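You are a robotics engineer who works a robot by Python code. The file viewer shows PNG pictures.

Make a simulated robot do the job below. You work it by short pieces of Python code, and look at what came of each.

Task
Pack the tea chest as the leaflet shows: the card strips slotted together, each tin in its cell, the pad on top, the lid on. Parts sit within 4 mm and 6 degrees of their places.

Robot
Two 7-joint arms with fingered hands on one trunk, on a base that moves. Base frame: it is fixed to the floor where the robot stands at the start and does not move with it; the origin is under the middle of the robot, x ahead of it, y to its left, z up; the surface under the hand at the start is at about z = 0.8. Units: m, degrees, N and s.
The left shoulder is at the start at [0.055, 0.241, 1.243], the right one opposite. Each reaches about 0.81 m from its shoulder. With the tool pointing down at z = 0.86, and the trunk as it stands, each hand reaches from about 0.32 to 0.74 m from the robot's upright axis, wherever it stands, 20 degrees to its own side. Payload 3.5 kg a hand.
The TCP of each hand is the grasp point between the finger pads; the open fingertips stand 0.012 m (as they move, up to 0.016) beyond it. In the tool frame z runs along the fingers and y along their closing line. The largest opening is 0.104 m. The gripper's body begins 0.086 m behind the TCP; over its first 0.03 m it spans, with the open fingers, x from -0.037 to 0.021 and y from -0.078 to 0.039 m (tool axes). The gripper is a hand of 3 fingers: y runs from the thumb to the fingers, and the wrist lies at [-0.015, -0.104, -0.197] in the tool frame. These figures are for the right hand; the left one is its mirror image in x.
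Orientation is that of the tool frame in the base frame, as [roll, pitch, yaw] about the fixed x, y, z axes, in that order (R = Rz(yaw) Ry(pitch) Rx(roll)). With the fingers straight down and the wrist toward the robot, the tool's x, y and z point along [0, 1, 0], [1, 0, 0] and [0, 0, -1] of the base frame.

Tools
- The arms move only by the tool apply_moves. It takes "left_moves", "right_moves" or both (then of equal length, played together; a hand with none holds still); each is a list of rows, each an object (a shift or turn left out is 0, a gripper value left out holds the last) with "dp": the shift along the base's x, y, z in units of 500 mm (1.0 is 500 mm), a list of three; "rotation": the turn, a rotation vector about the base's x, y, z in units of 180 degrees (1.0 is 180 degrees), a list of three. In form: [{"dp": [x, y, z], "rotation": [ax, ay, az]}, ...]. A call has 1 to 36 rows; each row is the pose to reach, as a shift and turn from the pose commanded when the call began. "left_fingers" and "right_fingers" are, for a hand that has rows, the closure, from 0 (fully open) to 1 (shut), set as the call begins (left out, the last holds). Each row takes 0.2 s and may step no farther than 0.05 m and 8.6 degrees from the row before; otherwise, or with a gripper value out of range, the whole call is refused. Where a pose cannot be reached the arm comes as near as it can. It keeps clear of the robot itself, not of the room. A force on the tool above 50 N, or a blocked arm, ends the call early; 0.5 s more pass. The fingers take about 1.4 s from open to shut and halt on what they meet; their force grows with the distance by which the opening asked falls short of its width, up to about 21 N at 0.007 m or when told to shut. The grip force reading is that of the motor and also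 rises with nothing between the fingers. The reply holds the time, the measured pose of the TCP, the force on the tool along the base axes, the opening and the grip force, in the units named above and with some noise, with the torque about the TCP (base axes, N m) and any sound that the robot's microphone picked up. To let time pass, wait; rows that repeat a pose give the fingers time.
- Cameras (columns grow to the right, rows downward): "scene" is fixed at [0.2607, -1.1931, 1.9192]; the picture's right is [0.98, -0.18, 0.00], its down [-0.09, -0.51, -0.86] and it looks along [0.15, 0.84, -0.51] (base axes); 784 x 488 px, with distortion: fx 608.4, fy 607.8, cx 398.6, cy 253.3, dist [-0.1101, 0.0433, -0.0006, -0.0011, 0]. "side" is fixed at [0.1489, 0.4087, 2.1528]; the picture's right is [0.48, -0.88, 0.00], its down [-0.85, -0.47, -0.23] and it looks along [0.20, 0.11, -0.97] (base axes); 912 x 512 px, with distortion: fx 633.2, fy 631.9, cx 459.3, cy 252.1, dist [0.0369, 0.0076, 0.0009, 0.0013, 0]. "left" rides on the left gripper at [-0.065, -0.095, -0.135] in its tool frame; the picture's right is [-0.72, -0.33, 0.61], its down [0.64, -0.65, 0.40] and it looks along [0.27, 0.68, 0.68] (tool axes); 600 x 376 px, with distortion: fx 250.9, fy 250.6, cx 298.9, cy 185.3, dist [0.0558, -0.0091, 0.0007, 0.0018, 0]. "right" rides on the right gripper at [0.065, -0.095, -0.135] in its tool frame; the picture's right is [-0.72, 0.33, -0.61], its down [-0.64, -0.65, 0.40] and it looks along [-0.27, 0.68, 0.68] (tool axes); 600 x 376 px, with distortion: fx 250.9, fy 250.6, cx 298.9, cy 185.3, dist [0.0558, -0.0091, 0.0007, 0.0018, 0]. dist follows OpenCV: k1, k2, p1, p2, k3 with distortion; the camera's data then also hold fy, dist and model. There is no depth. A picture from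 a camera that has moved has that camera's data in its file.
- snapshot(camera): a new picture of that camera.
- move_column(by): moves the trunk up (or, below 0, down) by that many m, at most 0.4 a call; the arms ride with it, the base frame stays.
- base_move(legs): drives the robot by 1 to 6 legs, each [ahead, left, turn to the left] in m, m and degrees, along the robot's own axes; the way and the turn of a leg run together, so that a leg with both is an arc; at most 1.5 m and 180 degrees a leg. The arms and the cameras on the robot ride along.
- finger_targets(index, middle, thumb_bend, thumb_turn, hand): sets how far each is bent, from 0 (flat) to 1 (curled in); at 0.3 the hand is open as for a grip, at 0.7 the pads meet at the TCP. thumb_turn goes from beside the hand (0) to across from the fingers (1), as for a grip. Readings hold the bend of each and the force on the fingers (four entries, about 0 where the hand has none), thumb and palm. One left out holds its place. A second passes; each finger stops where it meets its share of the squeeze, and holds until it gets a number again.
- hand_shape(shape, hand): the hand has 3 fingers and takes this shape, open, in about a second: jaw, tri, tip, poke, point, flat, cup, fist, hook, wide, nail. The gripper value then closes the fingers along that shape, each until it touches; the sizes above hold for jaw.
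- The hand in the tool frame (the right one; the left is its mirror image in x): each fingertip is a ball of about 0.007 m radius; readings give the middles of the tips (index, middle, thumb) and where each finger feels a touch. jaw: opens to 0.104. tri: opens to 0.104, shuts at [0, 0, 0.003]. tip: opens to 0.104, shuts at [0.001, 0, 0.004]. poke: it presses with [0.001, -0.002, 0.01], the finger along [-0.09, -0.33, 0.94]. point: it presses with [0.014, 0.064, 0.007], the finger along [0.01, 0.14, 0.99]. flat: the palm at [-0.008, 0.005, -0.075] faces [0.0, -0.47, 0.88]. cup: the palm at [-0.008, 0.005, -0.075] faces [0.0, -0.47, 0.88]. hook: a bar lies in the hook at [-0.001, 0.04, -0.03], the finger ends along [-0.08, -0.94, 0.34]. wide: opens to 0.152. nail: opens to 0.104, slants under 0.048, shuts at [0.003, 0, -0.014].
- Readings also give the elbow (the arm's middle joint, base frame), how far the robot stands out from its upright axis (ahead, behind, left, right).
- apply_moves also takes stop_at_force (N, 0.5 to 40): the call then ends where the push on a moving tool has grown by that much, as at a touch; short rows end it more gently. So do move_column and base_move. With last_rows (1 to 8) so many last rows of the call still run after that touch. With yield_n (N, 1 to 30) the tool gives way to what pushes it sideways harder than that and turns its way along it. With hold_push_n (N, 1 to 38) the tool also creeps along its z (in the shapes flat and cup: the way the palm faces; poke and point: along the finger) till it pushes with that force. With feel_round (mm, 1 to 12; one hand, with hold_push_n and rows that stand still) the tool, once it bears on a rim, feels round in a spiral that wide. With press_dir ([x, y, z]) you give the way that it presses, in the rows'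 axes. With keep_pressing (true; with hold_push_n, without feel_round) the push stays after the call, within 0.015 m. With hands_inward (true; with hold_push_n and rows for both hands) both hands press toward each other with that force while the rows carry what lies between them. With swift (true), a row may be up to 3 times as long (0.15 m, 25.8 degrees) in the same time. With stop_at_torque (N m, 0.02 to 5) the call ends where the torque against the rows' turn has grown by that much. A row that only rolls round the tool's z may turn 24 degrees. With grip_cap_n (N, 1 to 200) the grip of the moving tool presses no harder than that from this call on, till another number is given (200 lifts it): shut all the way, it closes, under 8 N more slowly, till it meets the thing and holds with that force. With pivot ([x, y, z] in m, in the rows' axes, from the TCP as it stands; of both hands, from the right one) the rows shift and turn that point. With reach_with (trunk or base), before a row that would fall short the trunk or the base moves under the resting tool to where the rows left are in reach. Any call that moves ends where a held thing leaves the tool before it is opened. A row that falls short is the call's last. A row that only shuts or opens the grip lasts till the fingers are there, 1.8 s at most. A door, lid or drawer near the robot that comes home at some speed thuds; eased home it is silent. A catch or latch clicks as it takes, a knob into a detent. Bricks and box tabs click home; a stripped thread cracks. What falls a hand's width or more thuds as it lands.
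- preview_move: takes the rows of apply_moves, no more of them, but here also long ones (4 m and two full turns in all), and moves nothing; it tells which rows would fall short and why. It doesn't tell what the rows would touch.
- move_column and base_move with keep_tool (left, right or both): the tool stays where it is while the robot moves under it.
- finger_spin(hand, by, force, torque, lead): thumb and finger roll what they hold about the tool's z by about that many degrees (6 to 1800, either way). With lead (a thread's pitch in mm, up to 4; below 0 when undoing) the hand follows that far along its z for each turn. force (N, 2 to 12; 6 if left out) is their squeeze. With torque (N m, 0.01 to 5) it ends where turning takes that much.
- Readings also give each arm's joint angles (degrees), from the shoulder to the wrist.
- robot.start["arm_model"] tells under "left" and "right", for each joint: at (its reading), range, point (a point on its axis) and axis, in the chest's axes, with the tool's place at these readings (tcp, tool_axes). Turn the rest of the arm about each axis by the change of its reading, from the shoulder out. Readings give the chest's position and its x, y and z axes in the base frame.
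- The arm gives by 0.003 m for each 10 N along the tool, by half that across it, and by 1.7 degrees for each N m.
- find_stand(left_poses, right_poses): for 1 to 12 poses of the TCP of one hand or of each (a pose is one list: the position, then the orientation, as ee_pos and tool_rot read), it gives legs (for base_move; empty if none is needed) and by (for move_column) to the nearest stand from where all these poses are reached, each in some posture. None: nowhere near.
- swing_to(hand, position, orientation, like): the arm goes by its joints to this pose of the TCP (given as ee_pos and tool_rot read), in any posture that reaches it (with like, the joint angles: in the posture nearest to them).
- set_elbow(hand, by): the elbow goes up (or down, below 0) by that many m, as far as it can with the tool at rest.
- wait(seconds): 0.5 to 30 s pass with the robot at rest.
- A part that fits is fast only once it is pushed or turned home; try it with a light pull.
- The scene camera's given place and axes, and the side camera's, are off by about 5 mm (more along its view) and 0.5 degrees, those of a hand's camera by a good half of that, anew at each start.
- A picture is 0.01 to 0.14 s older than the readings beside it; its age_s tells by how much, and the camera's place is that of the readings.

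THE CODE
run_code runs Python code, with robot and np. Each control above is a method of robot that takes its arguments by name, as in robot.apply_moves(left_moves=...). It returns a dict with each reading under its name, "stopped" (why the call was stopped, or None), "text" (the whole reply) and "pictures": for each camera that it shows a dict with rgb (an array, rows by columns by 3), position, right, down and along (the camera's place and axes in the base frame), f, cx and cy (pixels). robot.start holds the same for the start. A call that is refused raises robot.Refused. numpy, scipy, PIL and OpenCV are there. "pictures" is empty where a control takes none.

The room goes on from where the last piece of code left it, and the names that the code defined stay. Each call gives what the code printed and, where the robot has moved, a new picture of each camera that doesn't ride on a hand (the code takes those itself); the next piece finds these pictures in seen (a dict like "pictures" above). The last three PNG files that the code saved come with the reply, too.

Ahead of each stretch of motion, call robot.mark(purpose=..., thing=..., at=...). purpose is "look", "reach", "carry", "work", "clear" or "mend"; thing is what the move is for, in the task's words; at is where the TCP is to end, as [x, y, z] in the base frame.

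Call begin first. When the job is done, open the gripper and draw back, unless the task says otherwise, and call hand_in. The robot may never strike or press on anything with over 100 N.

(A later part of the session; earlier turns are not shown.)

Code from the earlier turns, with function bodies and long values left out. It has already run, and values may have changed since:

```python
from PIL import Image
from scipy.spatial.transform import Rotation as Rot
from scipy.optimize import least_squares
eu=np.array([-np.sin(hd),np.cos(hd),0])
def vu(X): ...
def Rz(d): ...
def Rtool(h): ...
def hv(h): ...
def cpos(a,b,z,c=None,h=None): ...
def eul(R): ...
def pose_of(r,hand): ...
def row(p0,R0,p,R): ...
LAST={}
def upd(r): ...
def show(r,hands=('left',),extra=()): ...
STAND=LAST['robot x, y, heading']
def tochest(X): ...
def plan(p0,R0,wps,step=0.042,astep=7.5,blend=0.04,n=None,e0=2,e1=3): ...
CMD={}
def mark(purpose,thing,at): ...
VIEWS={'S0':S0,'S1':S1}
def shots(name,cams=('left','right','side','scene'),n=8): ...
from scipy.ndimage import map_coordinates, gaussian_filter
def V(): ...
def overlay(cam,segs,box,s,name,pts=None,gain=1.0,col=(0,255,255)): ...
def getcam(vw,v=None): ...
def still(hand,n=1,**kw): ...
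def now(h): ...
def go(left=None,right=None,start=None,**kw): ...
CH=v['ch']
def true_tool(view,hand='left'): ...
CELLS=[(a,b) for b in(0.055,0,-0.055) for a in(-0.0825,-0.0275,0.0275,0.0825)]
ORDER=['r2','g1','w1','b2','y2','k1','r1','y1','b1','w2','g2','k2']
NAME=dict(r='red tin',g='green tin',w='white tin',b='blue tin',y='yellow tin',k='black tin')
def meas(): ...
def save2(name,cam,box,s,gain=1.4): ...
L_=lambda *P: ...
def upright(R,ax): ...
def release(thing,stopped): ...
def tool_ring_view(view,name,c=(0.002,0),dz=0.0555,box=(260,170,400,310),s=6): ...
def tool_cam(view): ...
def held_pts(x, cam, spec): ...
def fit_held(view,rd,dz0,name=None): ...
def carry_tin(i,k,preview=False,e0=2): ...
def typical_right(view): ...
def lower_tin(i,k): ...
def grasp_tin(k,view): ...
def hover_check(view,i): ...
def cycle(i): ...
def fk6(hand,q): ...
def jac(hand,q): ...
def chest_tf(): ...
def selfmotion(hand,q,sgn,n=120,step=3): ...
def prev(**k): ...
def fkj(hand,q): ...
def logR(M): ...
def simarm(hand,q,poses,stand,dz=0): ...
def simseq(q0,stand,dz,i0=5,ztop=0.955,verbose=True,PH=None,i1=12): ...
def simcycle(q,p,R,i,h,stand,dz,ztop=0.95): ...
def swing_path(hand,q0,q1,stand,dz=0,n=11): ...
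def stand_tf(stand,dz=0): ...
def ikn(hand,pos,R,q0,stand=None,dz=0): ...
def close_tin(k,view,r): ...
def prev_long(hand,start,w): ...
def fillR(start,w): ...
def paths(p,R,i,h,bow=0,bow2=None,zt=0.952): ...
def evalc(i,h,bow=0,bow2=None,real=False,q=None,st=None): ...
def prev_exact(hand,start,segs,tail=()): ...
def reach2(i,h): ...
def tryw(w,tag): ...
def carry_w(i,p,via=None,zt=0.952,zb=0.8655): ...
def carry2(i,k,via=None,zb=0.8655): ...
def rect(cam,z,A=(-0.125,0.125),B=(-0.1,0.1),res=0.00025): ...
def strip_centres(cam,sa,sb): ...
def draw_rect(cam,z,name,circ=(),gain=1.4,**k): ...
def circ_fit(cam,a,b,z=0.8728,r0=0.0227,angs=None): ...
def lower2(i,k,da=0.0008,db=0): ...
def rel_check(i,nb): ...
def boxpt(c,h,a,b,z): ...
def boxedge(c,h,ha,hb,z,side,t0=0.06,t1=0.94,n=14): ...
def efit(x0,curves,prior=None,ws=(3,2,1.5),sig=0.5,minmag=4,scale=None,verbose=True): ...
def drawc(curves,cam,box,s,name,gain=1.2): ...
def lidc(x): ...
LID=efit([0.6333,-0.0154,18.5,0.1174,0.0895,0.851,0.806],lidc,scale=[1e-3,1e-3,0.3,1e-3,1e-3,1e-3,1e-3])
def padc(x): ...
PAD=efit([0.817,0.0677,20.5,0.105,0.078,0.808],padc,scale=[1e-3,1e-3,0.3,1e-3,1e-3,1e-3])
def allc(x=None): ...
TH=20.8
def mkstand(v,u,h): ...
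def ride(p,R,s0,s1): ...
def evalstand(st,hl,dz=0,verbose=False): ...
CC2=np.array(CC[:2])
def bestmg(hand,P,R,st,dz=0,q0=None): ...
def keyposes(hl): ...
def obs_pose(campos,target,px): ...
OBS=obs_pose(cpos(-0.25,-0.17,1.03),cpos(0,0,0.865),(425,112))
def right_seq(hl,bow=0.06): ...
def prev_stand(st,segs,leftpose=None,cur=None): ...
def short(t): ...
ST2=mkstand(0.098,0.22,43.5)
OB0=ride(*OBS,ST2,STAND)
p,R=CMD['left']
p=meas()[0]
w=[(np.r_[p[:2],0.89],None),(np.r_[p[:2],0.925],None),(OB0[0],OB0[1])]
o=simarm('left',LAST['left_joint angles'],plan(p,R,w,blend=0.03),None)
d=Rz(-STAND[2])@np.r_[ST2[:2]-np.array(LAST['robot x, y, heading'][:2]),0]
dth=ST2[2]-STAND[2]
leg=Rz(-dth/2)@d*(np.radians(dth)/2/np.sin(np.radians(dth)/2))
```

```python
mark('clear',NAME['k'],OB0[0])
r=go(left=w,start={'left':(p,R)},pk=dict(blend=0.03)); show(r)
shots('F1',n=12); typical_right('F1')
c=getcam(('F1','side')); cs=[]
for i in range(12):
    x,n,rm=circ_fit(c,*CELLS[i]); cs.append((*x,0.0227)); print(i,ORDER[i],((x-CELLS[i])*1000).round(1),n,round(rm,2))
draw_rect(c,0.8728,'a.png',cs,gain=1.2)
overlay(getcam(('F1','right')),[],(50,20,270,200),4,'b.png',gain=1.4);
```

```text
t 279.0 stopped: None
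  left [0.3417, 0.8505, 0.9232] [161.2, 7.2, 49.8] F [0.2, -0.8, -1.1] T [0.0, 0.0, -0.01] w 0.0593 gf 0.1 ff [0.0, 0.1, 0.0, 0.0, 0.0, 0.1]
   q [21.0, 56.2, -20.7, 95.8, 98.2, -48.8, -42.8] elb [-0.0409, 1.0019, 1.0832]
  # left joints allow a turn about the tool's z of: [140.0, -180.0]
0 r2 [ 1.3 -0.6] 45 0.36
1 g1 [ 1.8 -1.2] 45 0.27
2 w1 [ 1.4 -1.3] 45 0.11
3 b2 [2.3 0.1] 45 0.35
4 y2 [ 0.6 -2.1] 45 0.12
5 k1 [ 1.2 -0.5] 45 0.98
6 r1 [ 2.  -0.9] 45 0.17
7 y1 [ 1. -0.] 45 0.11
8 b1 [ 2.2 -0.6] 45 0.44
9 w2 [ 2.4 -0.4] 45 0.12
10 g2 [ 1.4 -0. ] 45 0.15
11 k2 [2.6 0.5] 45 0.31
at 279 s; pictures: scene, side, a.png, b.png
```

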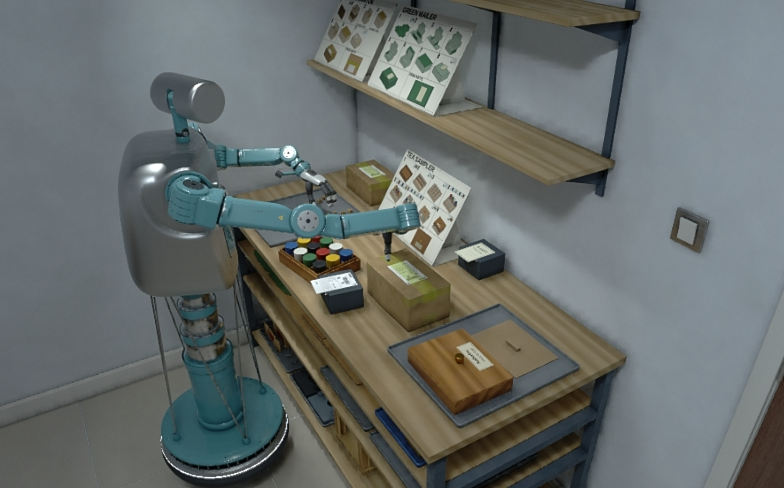

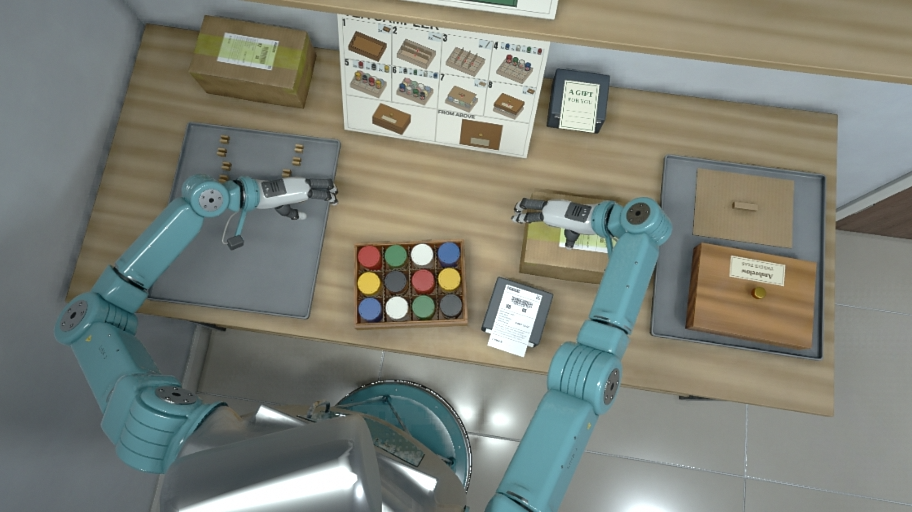

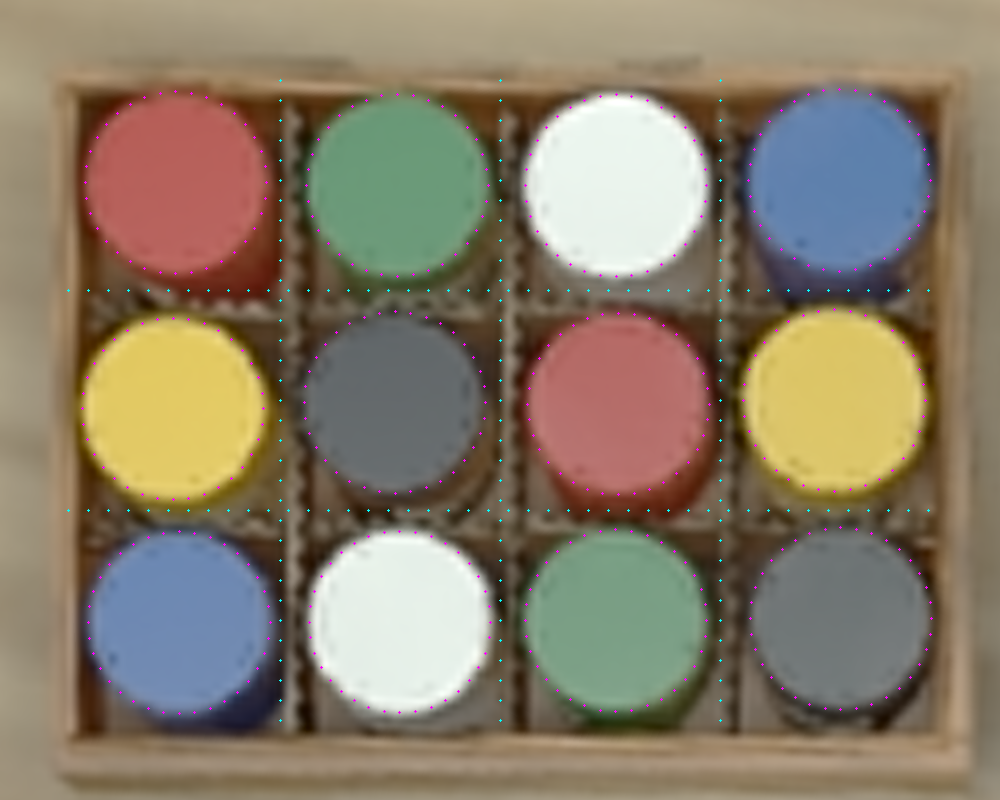

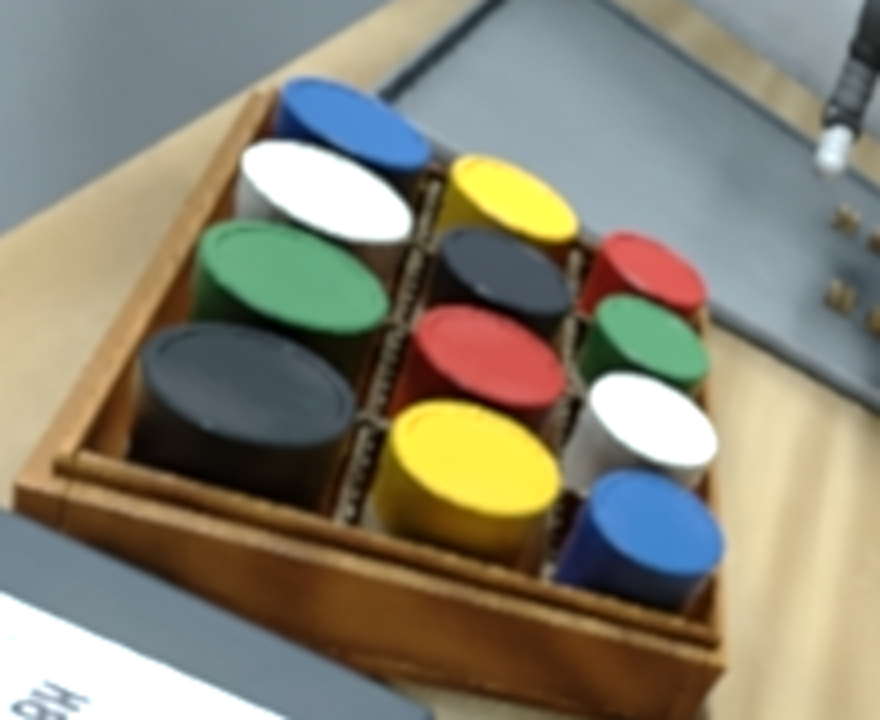

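```python
def chestc(cam):
    def f(x):
        c,h=x[:2],x[2]; E=lambda ha,hb,z,s,*a:boxedge(c,h,ha,hb,z,s,*a,n=24) if a else boxedge(c,h,ha,hb,z,s,n=24)
        return [(cam,E(0.1174,0.0891,0.8477,'L')),(cam,E(0.1174,0.0891,0.8477,'B')),(cam,E(0.1174,0.0891,0.806,'F')),(cam,E(0.1174,0.0891,0.806,'R'))]
    return f
for vw in('S0','S46','T11','F1'):
    if 'side' in VIEWS[vw]:
        c=getcam((vw,'side')); x=efit([*CC2,CH],chestc(c),ws=(2,1.5),scale=[1e-3,1e-3,0.3]); print(vw,(tochest(np.r_[x[:2],0])[:2]*1000).round(2),round(x[2]-CH,2))
ims=[]
for vw in('S0','F1'):
    c=getcam((vw,'side')); ims.append(draw_rect(c,0.856,None,gain=1.2,A=(-0.14,0.14),B=(-0.11,0.11),res=0.0004))
Image.fromarray(np.hstack(ims)).save('a.png')
print({k:round(v,4) for k,v in V().items() if k.startswith('c')})
```

```text
res [(-0.1, 22), (-0.7, 11), (0.2, 20), (0.0, 23)]
S0 [-0.7  -2.54] 1.03
  res [(-0.1, 18), (-0.9, 13), (0.2, 24), (-0.0, 20)]
S46 [ 0.82 -1.68] 0.17
  res [(-1.5, 9), (-1.1, 15), (0.3, 24), (0.2, 23)]
F1 [ 1.38 -2.09] -0.25
{'cx': 0.307, 'cy': 0.6204, 'ch': 31.36, 'ca': 0.1174, 'cb': 0.0891, 'cz': 0.8477, 'cia': 0.1087, 'cib': 0.081, 'ciz': 0.8525, 'cfz': 0.8117}
at 279 s; pictures: a.png
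```

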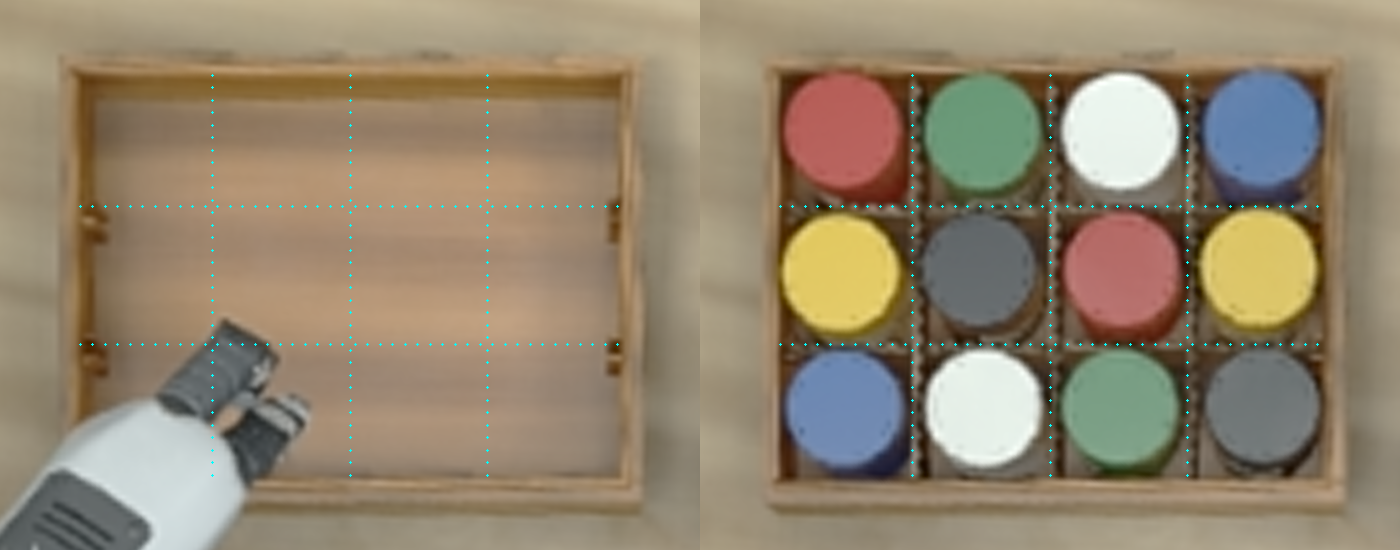

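```python
def rim_shift(vA,vB,cam='side',z=0.852):
    res=0.0004; A,aa,bb=rect(getcam((vA,cam)),z,A=(-0.14,0.14),B=(-0.11,0.11),res=res); B,_,_=rect(getcam((vB,cam)),z,A=(-0.14,0.14),B=(-0.11,0.11),res=res)
    AA,BB=np.meshgrid(aa,bb); m=(np.abs(AA)<0.126)&(BB<0.096)&(BB>-0.105)&((np.abs(AA)>0.1115)|(BB>0.0835)|(BB<-0.0845))&~((AA<-0.03)&(BB<-0.03))
    fe=lambda I:np.stack([(I[...,0]-I[...,2])/I.sum(2),(I[...,0]-I[...,1])/I.sum(2),0.15*np.log(I.sum(2))],-1)
    A,B=fe(A),fe(B); a,b=AA[m],BB[m]
    def f(x):
        t=np.radians(x[2]); a2=a*np.cos(t)-b*np.sin(t)+x[0]*1e-3; b2=a*np.sin(t)+b*np.cos(t)+x[1]*1e-3
        v=np.stack([map_coordinates(B[...,k],[(bb[0]-b2)/res,(a2-aa[0])/res],order=3) for k in range(3)],-1); d=v-A[m]; return ((d-np.median(d,0))*100).ravel()
    return least_squares(f,[0.5,0.01,0.01],loss='soft_l1',diff_step=None,x_scale=[1,1,0.3]).x
for vw in('S20','S30','S40','S46','F1'):
    if 'side' in VIEWS[vw]: print(vw,rim_shift('S0',vw).round(2))
```

```text
S30 [ 0.9  -0.01  0.07]
S40 [ 1.8   0.66 -0.66]
S46 [ 1.82  0.52 -0.44]
F1 [ 0.85  0.01 -0.05]
at 279 s; pictures: none, as the robot has not moved
```

```python
mark('reach','pad',np.r_[PAD[:2],0.819])
r=upd(robot.base_move(legs=[[-0.004,-0.291,36.3]])); show(r,('left','right')); print(r['robot x, y, heading'],ST2,r['chest position'])
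STAND_OLD=STAND; STAND=list(r['robot x, y, heading']); print(vu(np.r_[STAND[:2],0]))
shots('D0',n=10)
overlay(getcam(('D0','left')),[],(300,10,560,220),5,'a.png',gain=1.3); overlay(getcam(('D0','right')),[],(0,0,600,376),2,'b.png',gain=1.2);
```

```text
t 281.3 stopped: None
  left [0.1758, 0.7819, 0.9212] [161.3, 7.1, 84.9] F [0.6, -0.1, -1.2] T [0.02, -0.01, 0.01] w 0.0593 gf 0.2 ff [0.0, 0.0, 0.0, 0.0, 0.0, 0.0]
   q [20.9, 56.3, -20.6, 95.9, 98.2, -48.8, -42.9] elb [-0.2212, 0.6863, 1.0816]
  right [0.5546, 0.528, 0.9729] [166.6, -7.0, -141.1] F [-0.4, -1.2, 0.4] T [-0.01, 0.02, -0.04] w 0.1038 gf 0.1 ff [0.0, 0.0, 0.0, 0.0, 0.0, 0.0]
   q [74.9, 11.2, -26.7, 23.2, 79.4, -92.0, -82.6] elb [0.4585, 0.2592, 1.1662]
[0.0123, 0.2407, 42.5] [ 0.0135  0.2405 43.5   ] [0.0377, 0.2641, 1.2468]
[0.097  0.2206 0.    ]
at 281 s; pictures: scene, side, a.png, b.png
```

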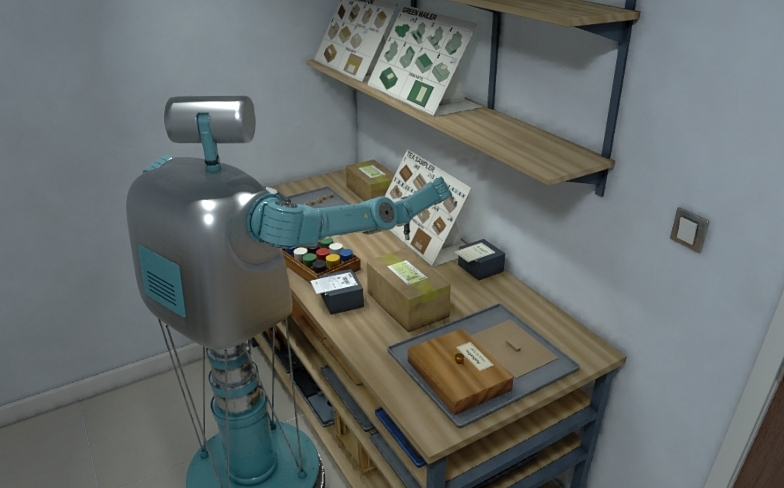

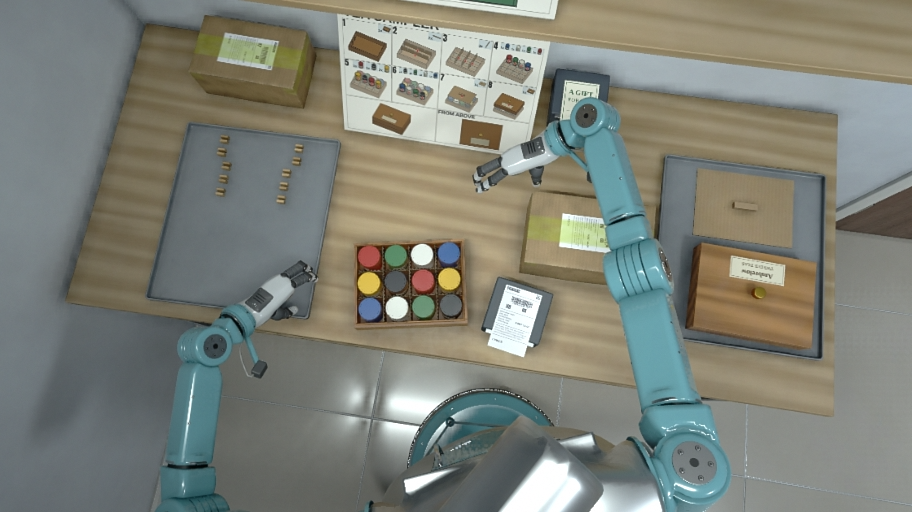

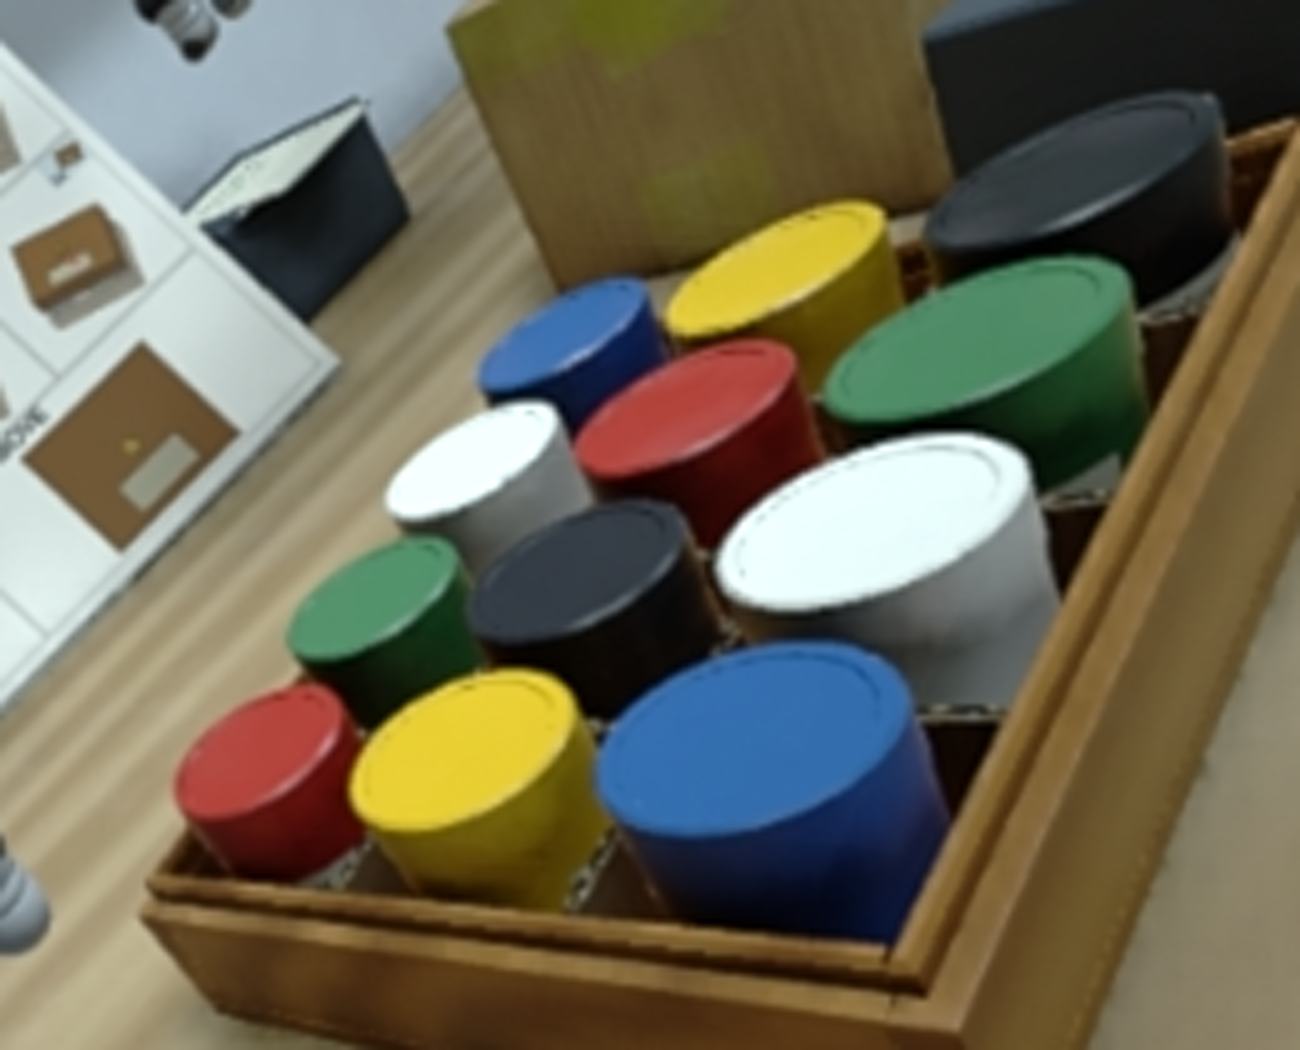

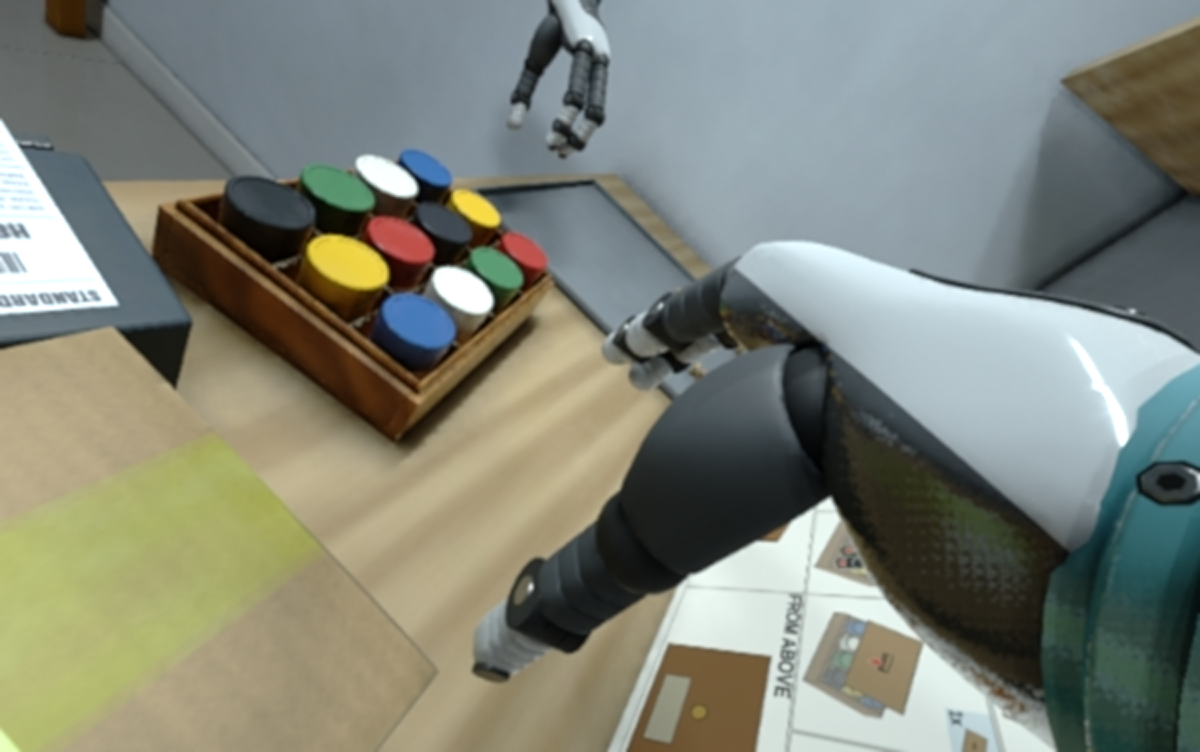

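```python
def measR():
    p,R=now('right'); p2,R2=pose_of(LAST,'right'); return (p+p2)/2,R
def fuseR(gain=0.4):
    c,Rc_=CMD['right']; m,Rm=measR(); d=m-c
    Rn=Rot.from_rotvec(Rot.from_matrix(Rm@Rc_.T).as_rotvec()*gain).as_matrix()@Rc_
    CMD['right']=(c+gain*d,Rn); print('   meas-cmd mm',(d*1000).round(1),'rot',Rot.from_matrix(Rm@Rc_.T).as_rotvec(degrees=True).round(1)); return m,Rm
p,R=measR(); Rp=Rtool(PAD[2]); gP=np.r_[PAD[:2],0.819]+hv(PAD[2]+90)*0.001
w=[(np.r_[gP[:2],0.965]+eu*0.03,Rtool(PAD[2]+4)),(np.r_[gP[:2],0.90],Rp),(np.r_[gP[:2],0.852],Rp)]
w2=[(gP,None),(np.r_[gP[:2],0.965],None),(np.r_[CC2,0.965],Rtool(CH)),(np.r_[CC2,0.886],None)]
t=prev_exact('right',(p,R),[w],[x for x in fillR(w[-1],w2)]); print(t); assert 'every row' in t
pl=plan(p,R,w,blend=0.06); print(len(pl),[tuple(vu(x[0]).round(2)) for x in pl[::3]])
mark('reach','pad',gP)
r=go(right=w,start={'right':(p,R)},pk=dict(blend=0.06),right_fingers=0.68); show(r,('right',)); fuseR(); print(r['right_fingertips'])
shots('D1',n=10); c=getcam(('D1','right'))
cur=[(c,boxedge(PAD[:2],PAD[2],PAD[3],PAD[4],PAD[5],s_)) for s_ in 'FBLR']+[(c,boxedge(PAD[:2],PAD[2],0.024,0.006,0.817,s_,0,1,6 if s_ in 'FB' else 2)) for s_ in 'FBLR']
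drawc(cur,c,(0,0,600,376),2.2,'a.png'); drawc(cur,c,(150,170,330,330),6,'b.png');
```

```text
every row is in reach
20 [(np.float64(0.71), np.float64(0.28), np.float64(0.97)), (np.float64(0.72), np.float64(0.19), np.float64(0.97)), (np.float64(0.74), np.float64(0.09), np.float64(0.97)), (np.float64(0.76), np.float64(-0.01), np.float64(0.97)), (np.float64(0.77), np.float64(-0.11), np.float64(0.97)), (np.float64(0.79), np.float64(-0.19), np.float64(0.95)), (np.float64(0.79), np.float64(-0.22), np.float64(0.86))]
t 285.7 stopped: None
  right [0.817, 0.0694, 0.8531] [180.0, -0.2, 110.9] F [0.8, -0.5, 0.0] T [-0.07, -0.06, 0.02] w 0.0332 gf 0.2 ff [0.0, 0.0, 0.0, 0.0, 0.0, 0.0]
   q [29.0, 51.8, 2.6, 48.2, 53.9, -50.6, -15.0] elb [0.4493, -0.0074, 1.0873]
  # right joints allow a turn about the tool's z of: [80.0, -20.0]
   meas-cmd mm [ 1.1 -0.6  0.2] rot [ 0.2 -0.   0.3]
[[0.0061, 0.0239, 0.0044], [-0.0118, 0.0235, 0.005], [-0.0003, -0.0262, 0.003]]
at 286 s; pictures: scene, side, a.png, b.png
```

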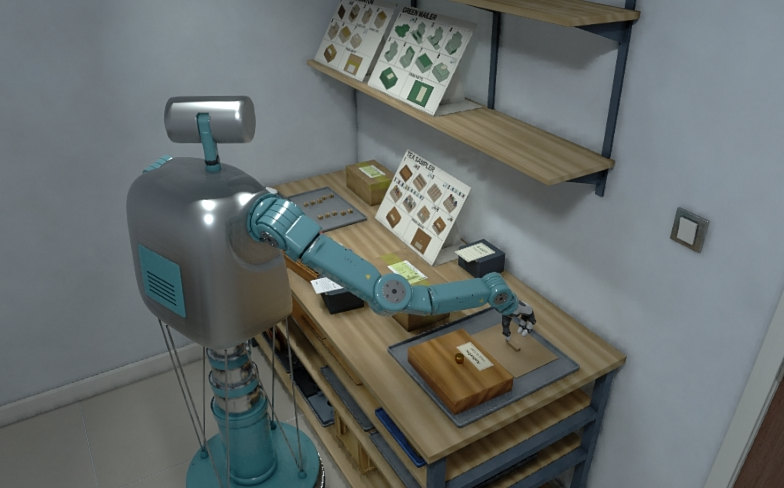

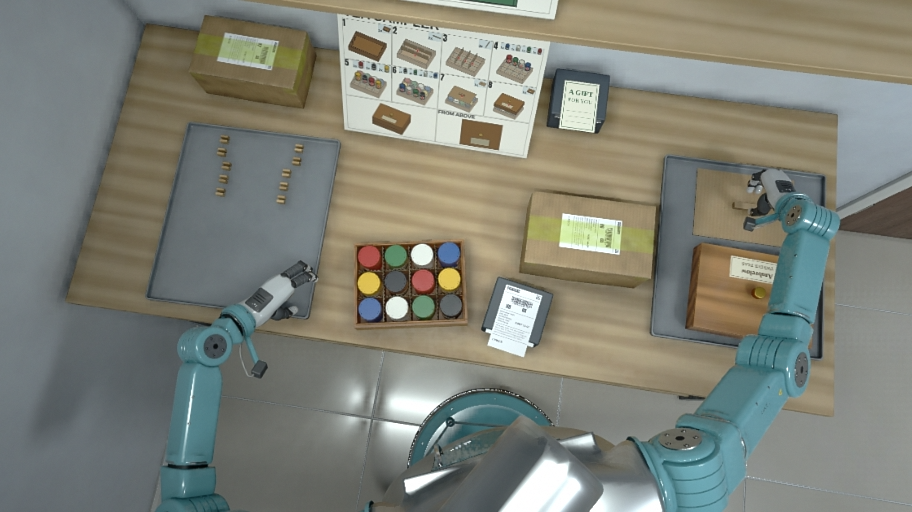

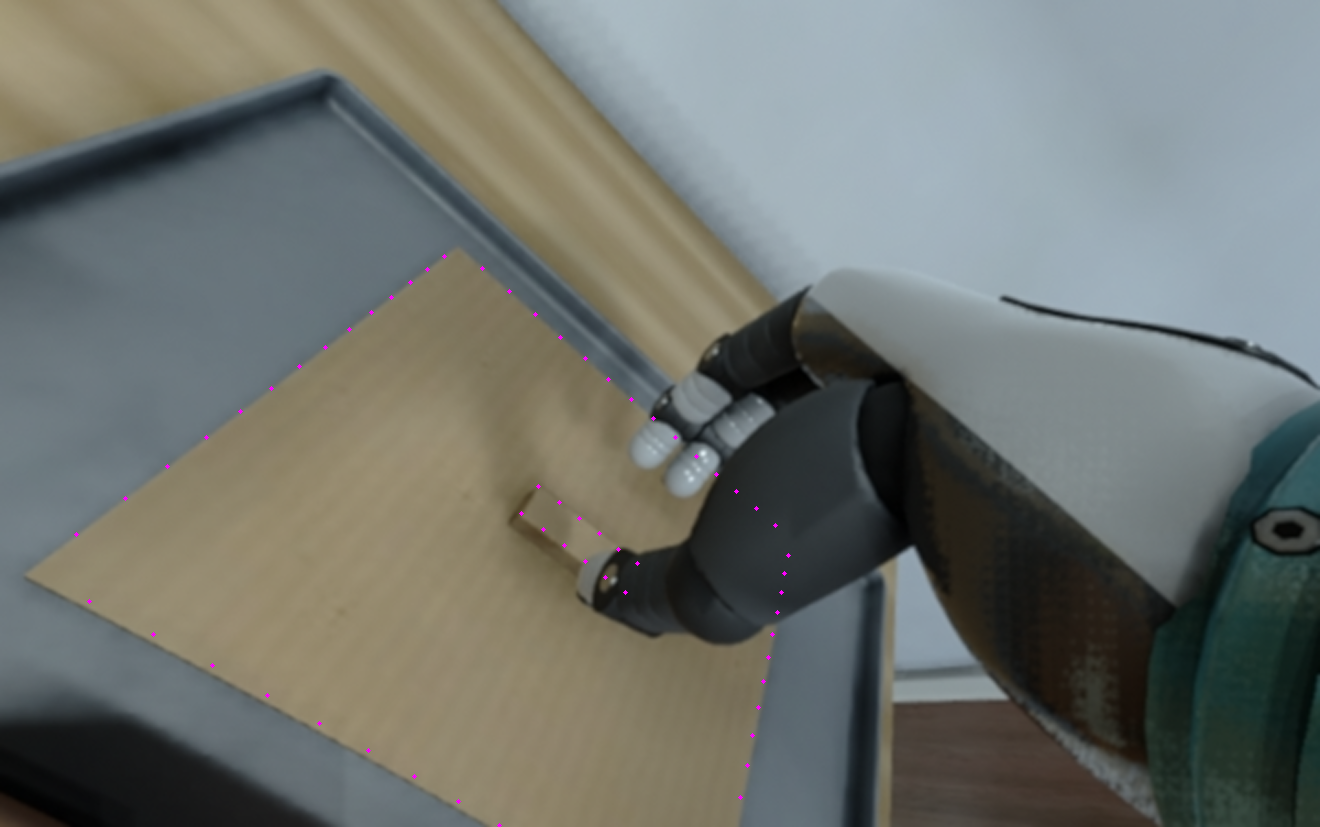

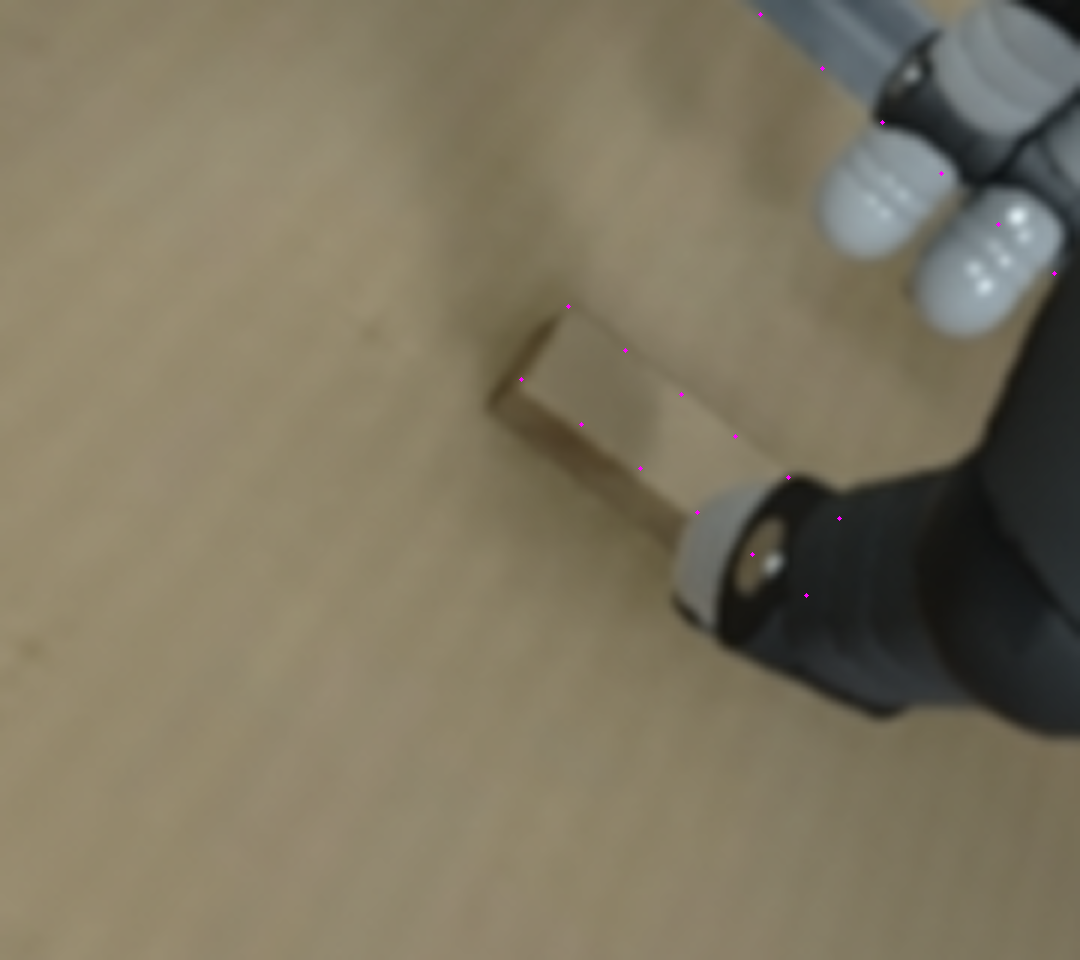

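```python
def padcv(cam,segs):
    return lambda x:[(cam,boxedge(x[:2],x[2],0.1048,0.0777,x[3],s_,a,b)) for s_,a,b in segs]
x=efit([*PAD[:3],0.807],padcv(c,[('L',0.05,0.95),('B',0.04,0.45),('F',0.04,0.5),('R',0.45,0.65)]),scale=[1e-3,1e-3,0.3,1e-3]); print(x.round(4),PAD.round(4))
m,Rm=measR(); pt,Rt=true_tool('D1','right'); print('pad in tool',(Rt.T@(np.r_[x[:2],x[3]]-pt)).round(4))
p,R=CMD['right']; g=np.r_[x[:2],0.8170]+hv(PAD[2]+90)*0.001+hv(PAD[2])*0.001
w=[(np.r_[g[:2],0.83],Rp),(g,Rp)]; pk=dict(step=0.005,blend=0.002,e0=1,e1=1); print(prev(right=w,start={'right':(p,R)},pk=pk))
r=go(right=w,start={'right':(p,R)},pk=pk,stop_at_force=2); show(r,('right',)); print(r['right_touch'],r['right_fingertips'])
```

```text
res [(-0.1, 14), (0.3, 14), (-0.1, 14), (0.1, 14)]
[ 0.8154  0.0682 20.7618  0.8077] [ 0.8163  0.0689 20.6855  0.1048  0.0777  0.8066]
pad in tool [-0.0005 -0.002   0.0435]
8 rows every row is in reach
t 288.4 stopped: stopped in row 8 (right hand): the force on the tool changed by as much as was asked; the commanded pose now lies on the row's line, as far along as the tool got
  right [0.8164, 0.0708, 0.8184] [-179.9, -0.1, 110.6] F [-0.3, 0.2, -0.5] T [-0.01, 0.03, 0.0] w 0.0335 gf 0.0 ff [0.0, 0.0, 0.0, 0.0, 0.3, 0.1]
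   q [31.9, 48.7, 1.5, 40.5, 53.9, -45.9, -19.7] elb [0.4512, 0.007, 1.0781]
  # right joints allow a turn about the tool's z of: [70.0, -10.0]
  # stopped in row 8 (right hand): the force on the tool changed by as much as was asked; the commanded pose now lies on the row's line, as far along as the tool got
[None, None, [0.0041, -0.0282, 0.0122]] [[0.0061, 0.0239, 0.0044], [-0.0118, 0.0235, 0.005], [0.0003, -0.0238, 0.0033]]
at 288 s; pictures: scene, side
```

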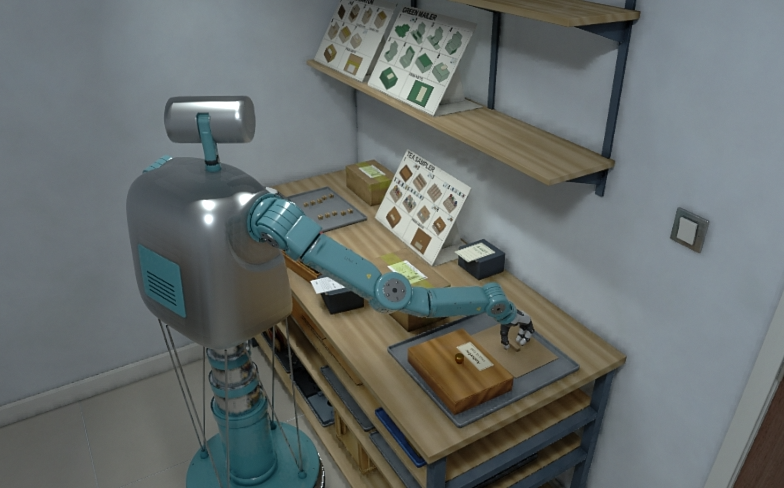

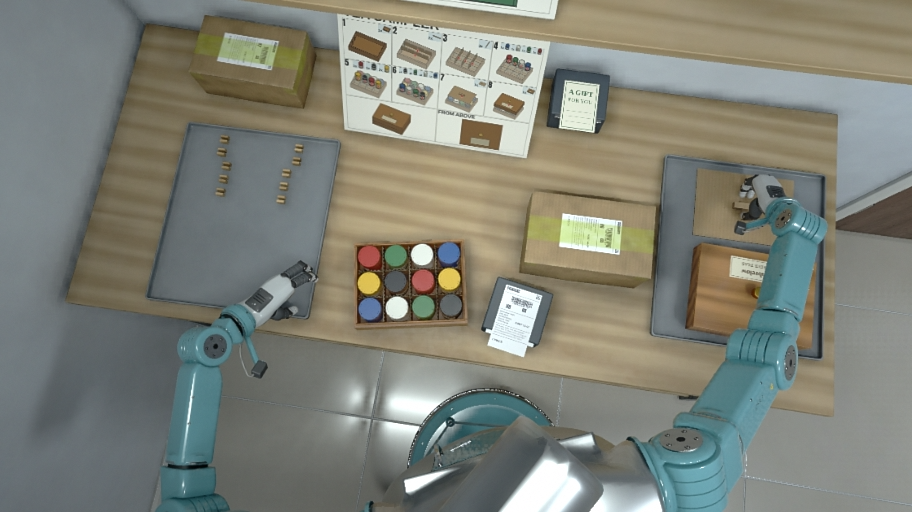

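```python
m,Rm=measR(); CMD['right']=(m,Rp)
r=still('right',1,right_fingers=0.95,grip_cap_n=7); show(r,('right',)); print(r['right_touch'],r['right_fingertips'])
shots('D2',('right',),n=8); c=getcam(('D2','right'))
PSEG=[('L',0.05,0.95),('B',0.04,0.40),('F',0.04,0.6),('R',0.25,0.5)]
x=efit([*PAD[:3],0.807],padcv(c,PSEG),scale=[1e-3,1e-3,0.3,1e-3]); print(x.round(4))
pt,Rt=true_tool('D2','right'); print('pad in tool',(Rt.T@(np.r_[x[:2],x[3]]-pt)).round(4))
drawc(padcv(c,PSEG)(x),c,(0,0,600,376),2.2,'a.png'); overlay(c,[],(200,170,330,290),8,'b.png',gain=1.3);
```

```text
t 289.5 stopped: None
  right [0.816, 0.0705, 0.8183] [179.9, -0.2, 110.4] F [0.3, 0.4, 1.8] T [0.02, 0.01, -0.01] w 0.0152 gf 7.1 ff [4.2, 1.2, 0.0, 0.0, 5.0, 0.0]
   q [31.9, 48.6, 1.5, 40.4, 54.0, -45.8, -19.8] elb [0.4512, 0.007, 1.0781]
  # right joints allow a turn about the tool's z of: [70.0, -10.0]
[[0.0065, 0.0096, 0.0036], [-0.0103, 0.0082, 0.0028], [0.0001, -0.0059, 0.0025]] [[0.0071, 0.0127, 0.0037], [-0.011, 0.014, 0.0033], [0.0003, -0.0122, 0.0022]]
  res [(-0.1, 14), (0.4, 14), (-0.1, 13), (0.2, 14)]
[ 0.8192  0.0695 20.6603  0.807 ]
pad in tool [-0.0022  0.0017  0.0104]
at 289 s; pictures: scene, side, a.png, b.png
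```

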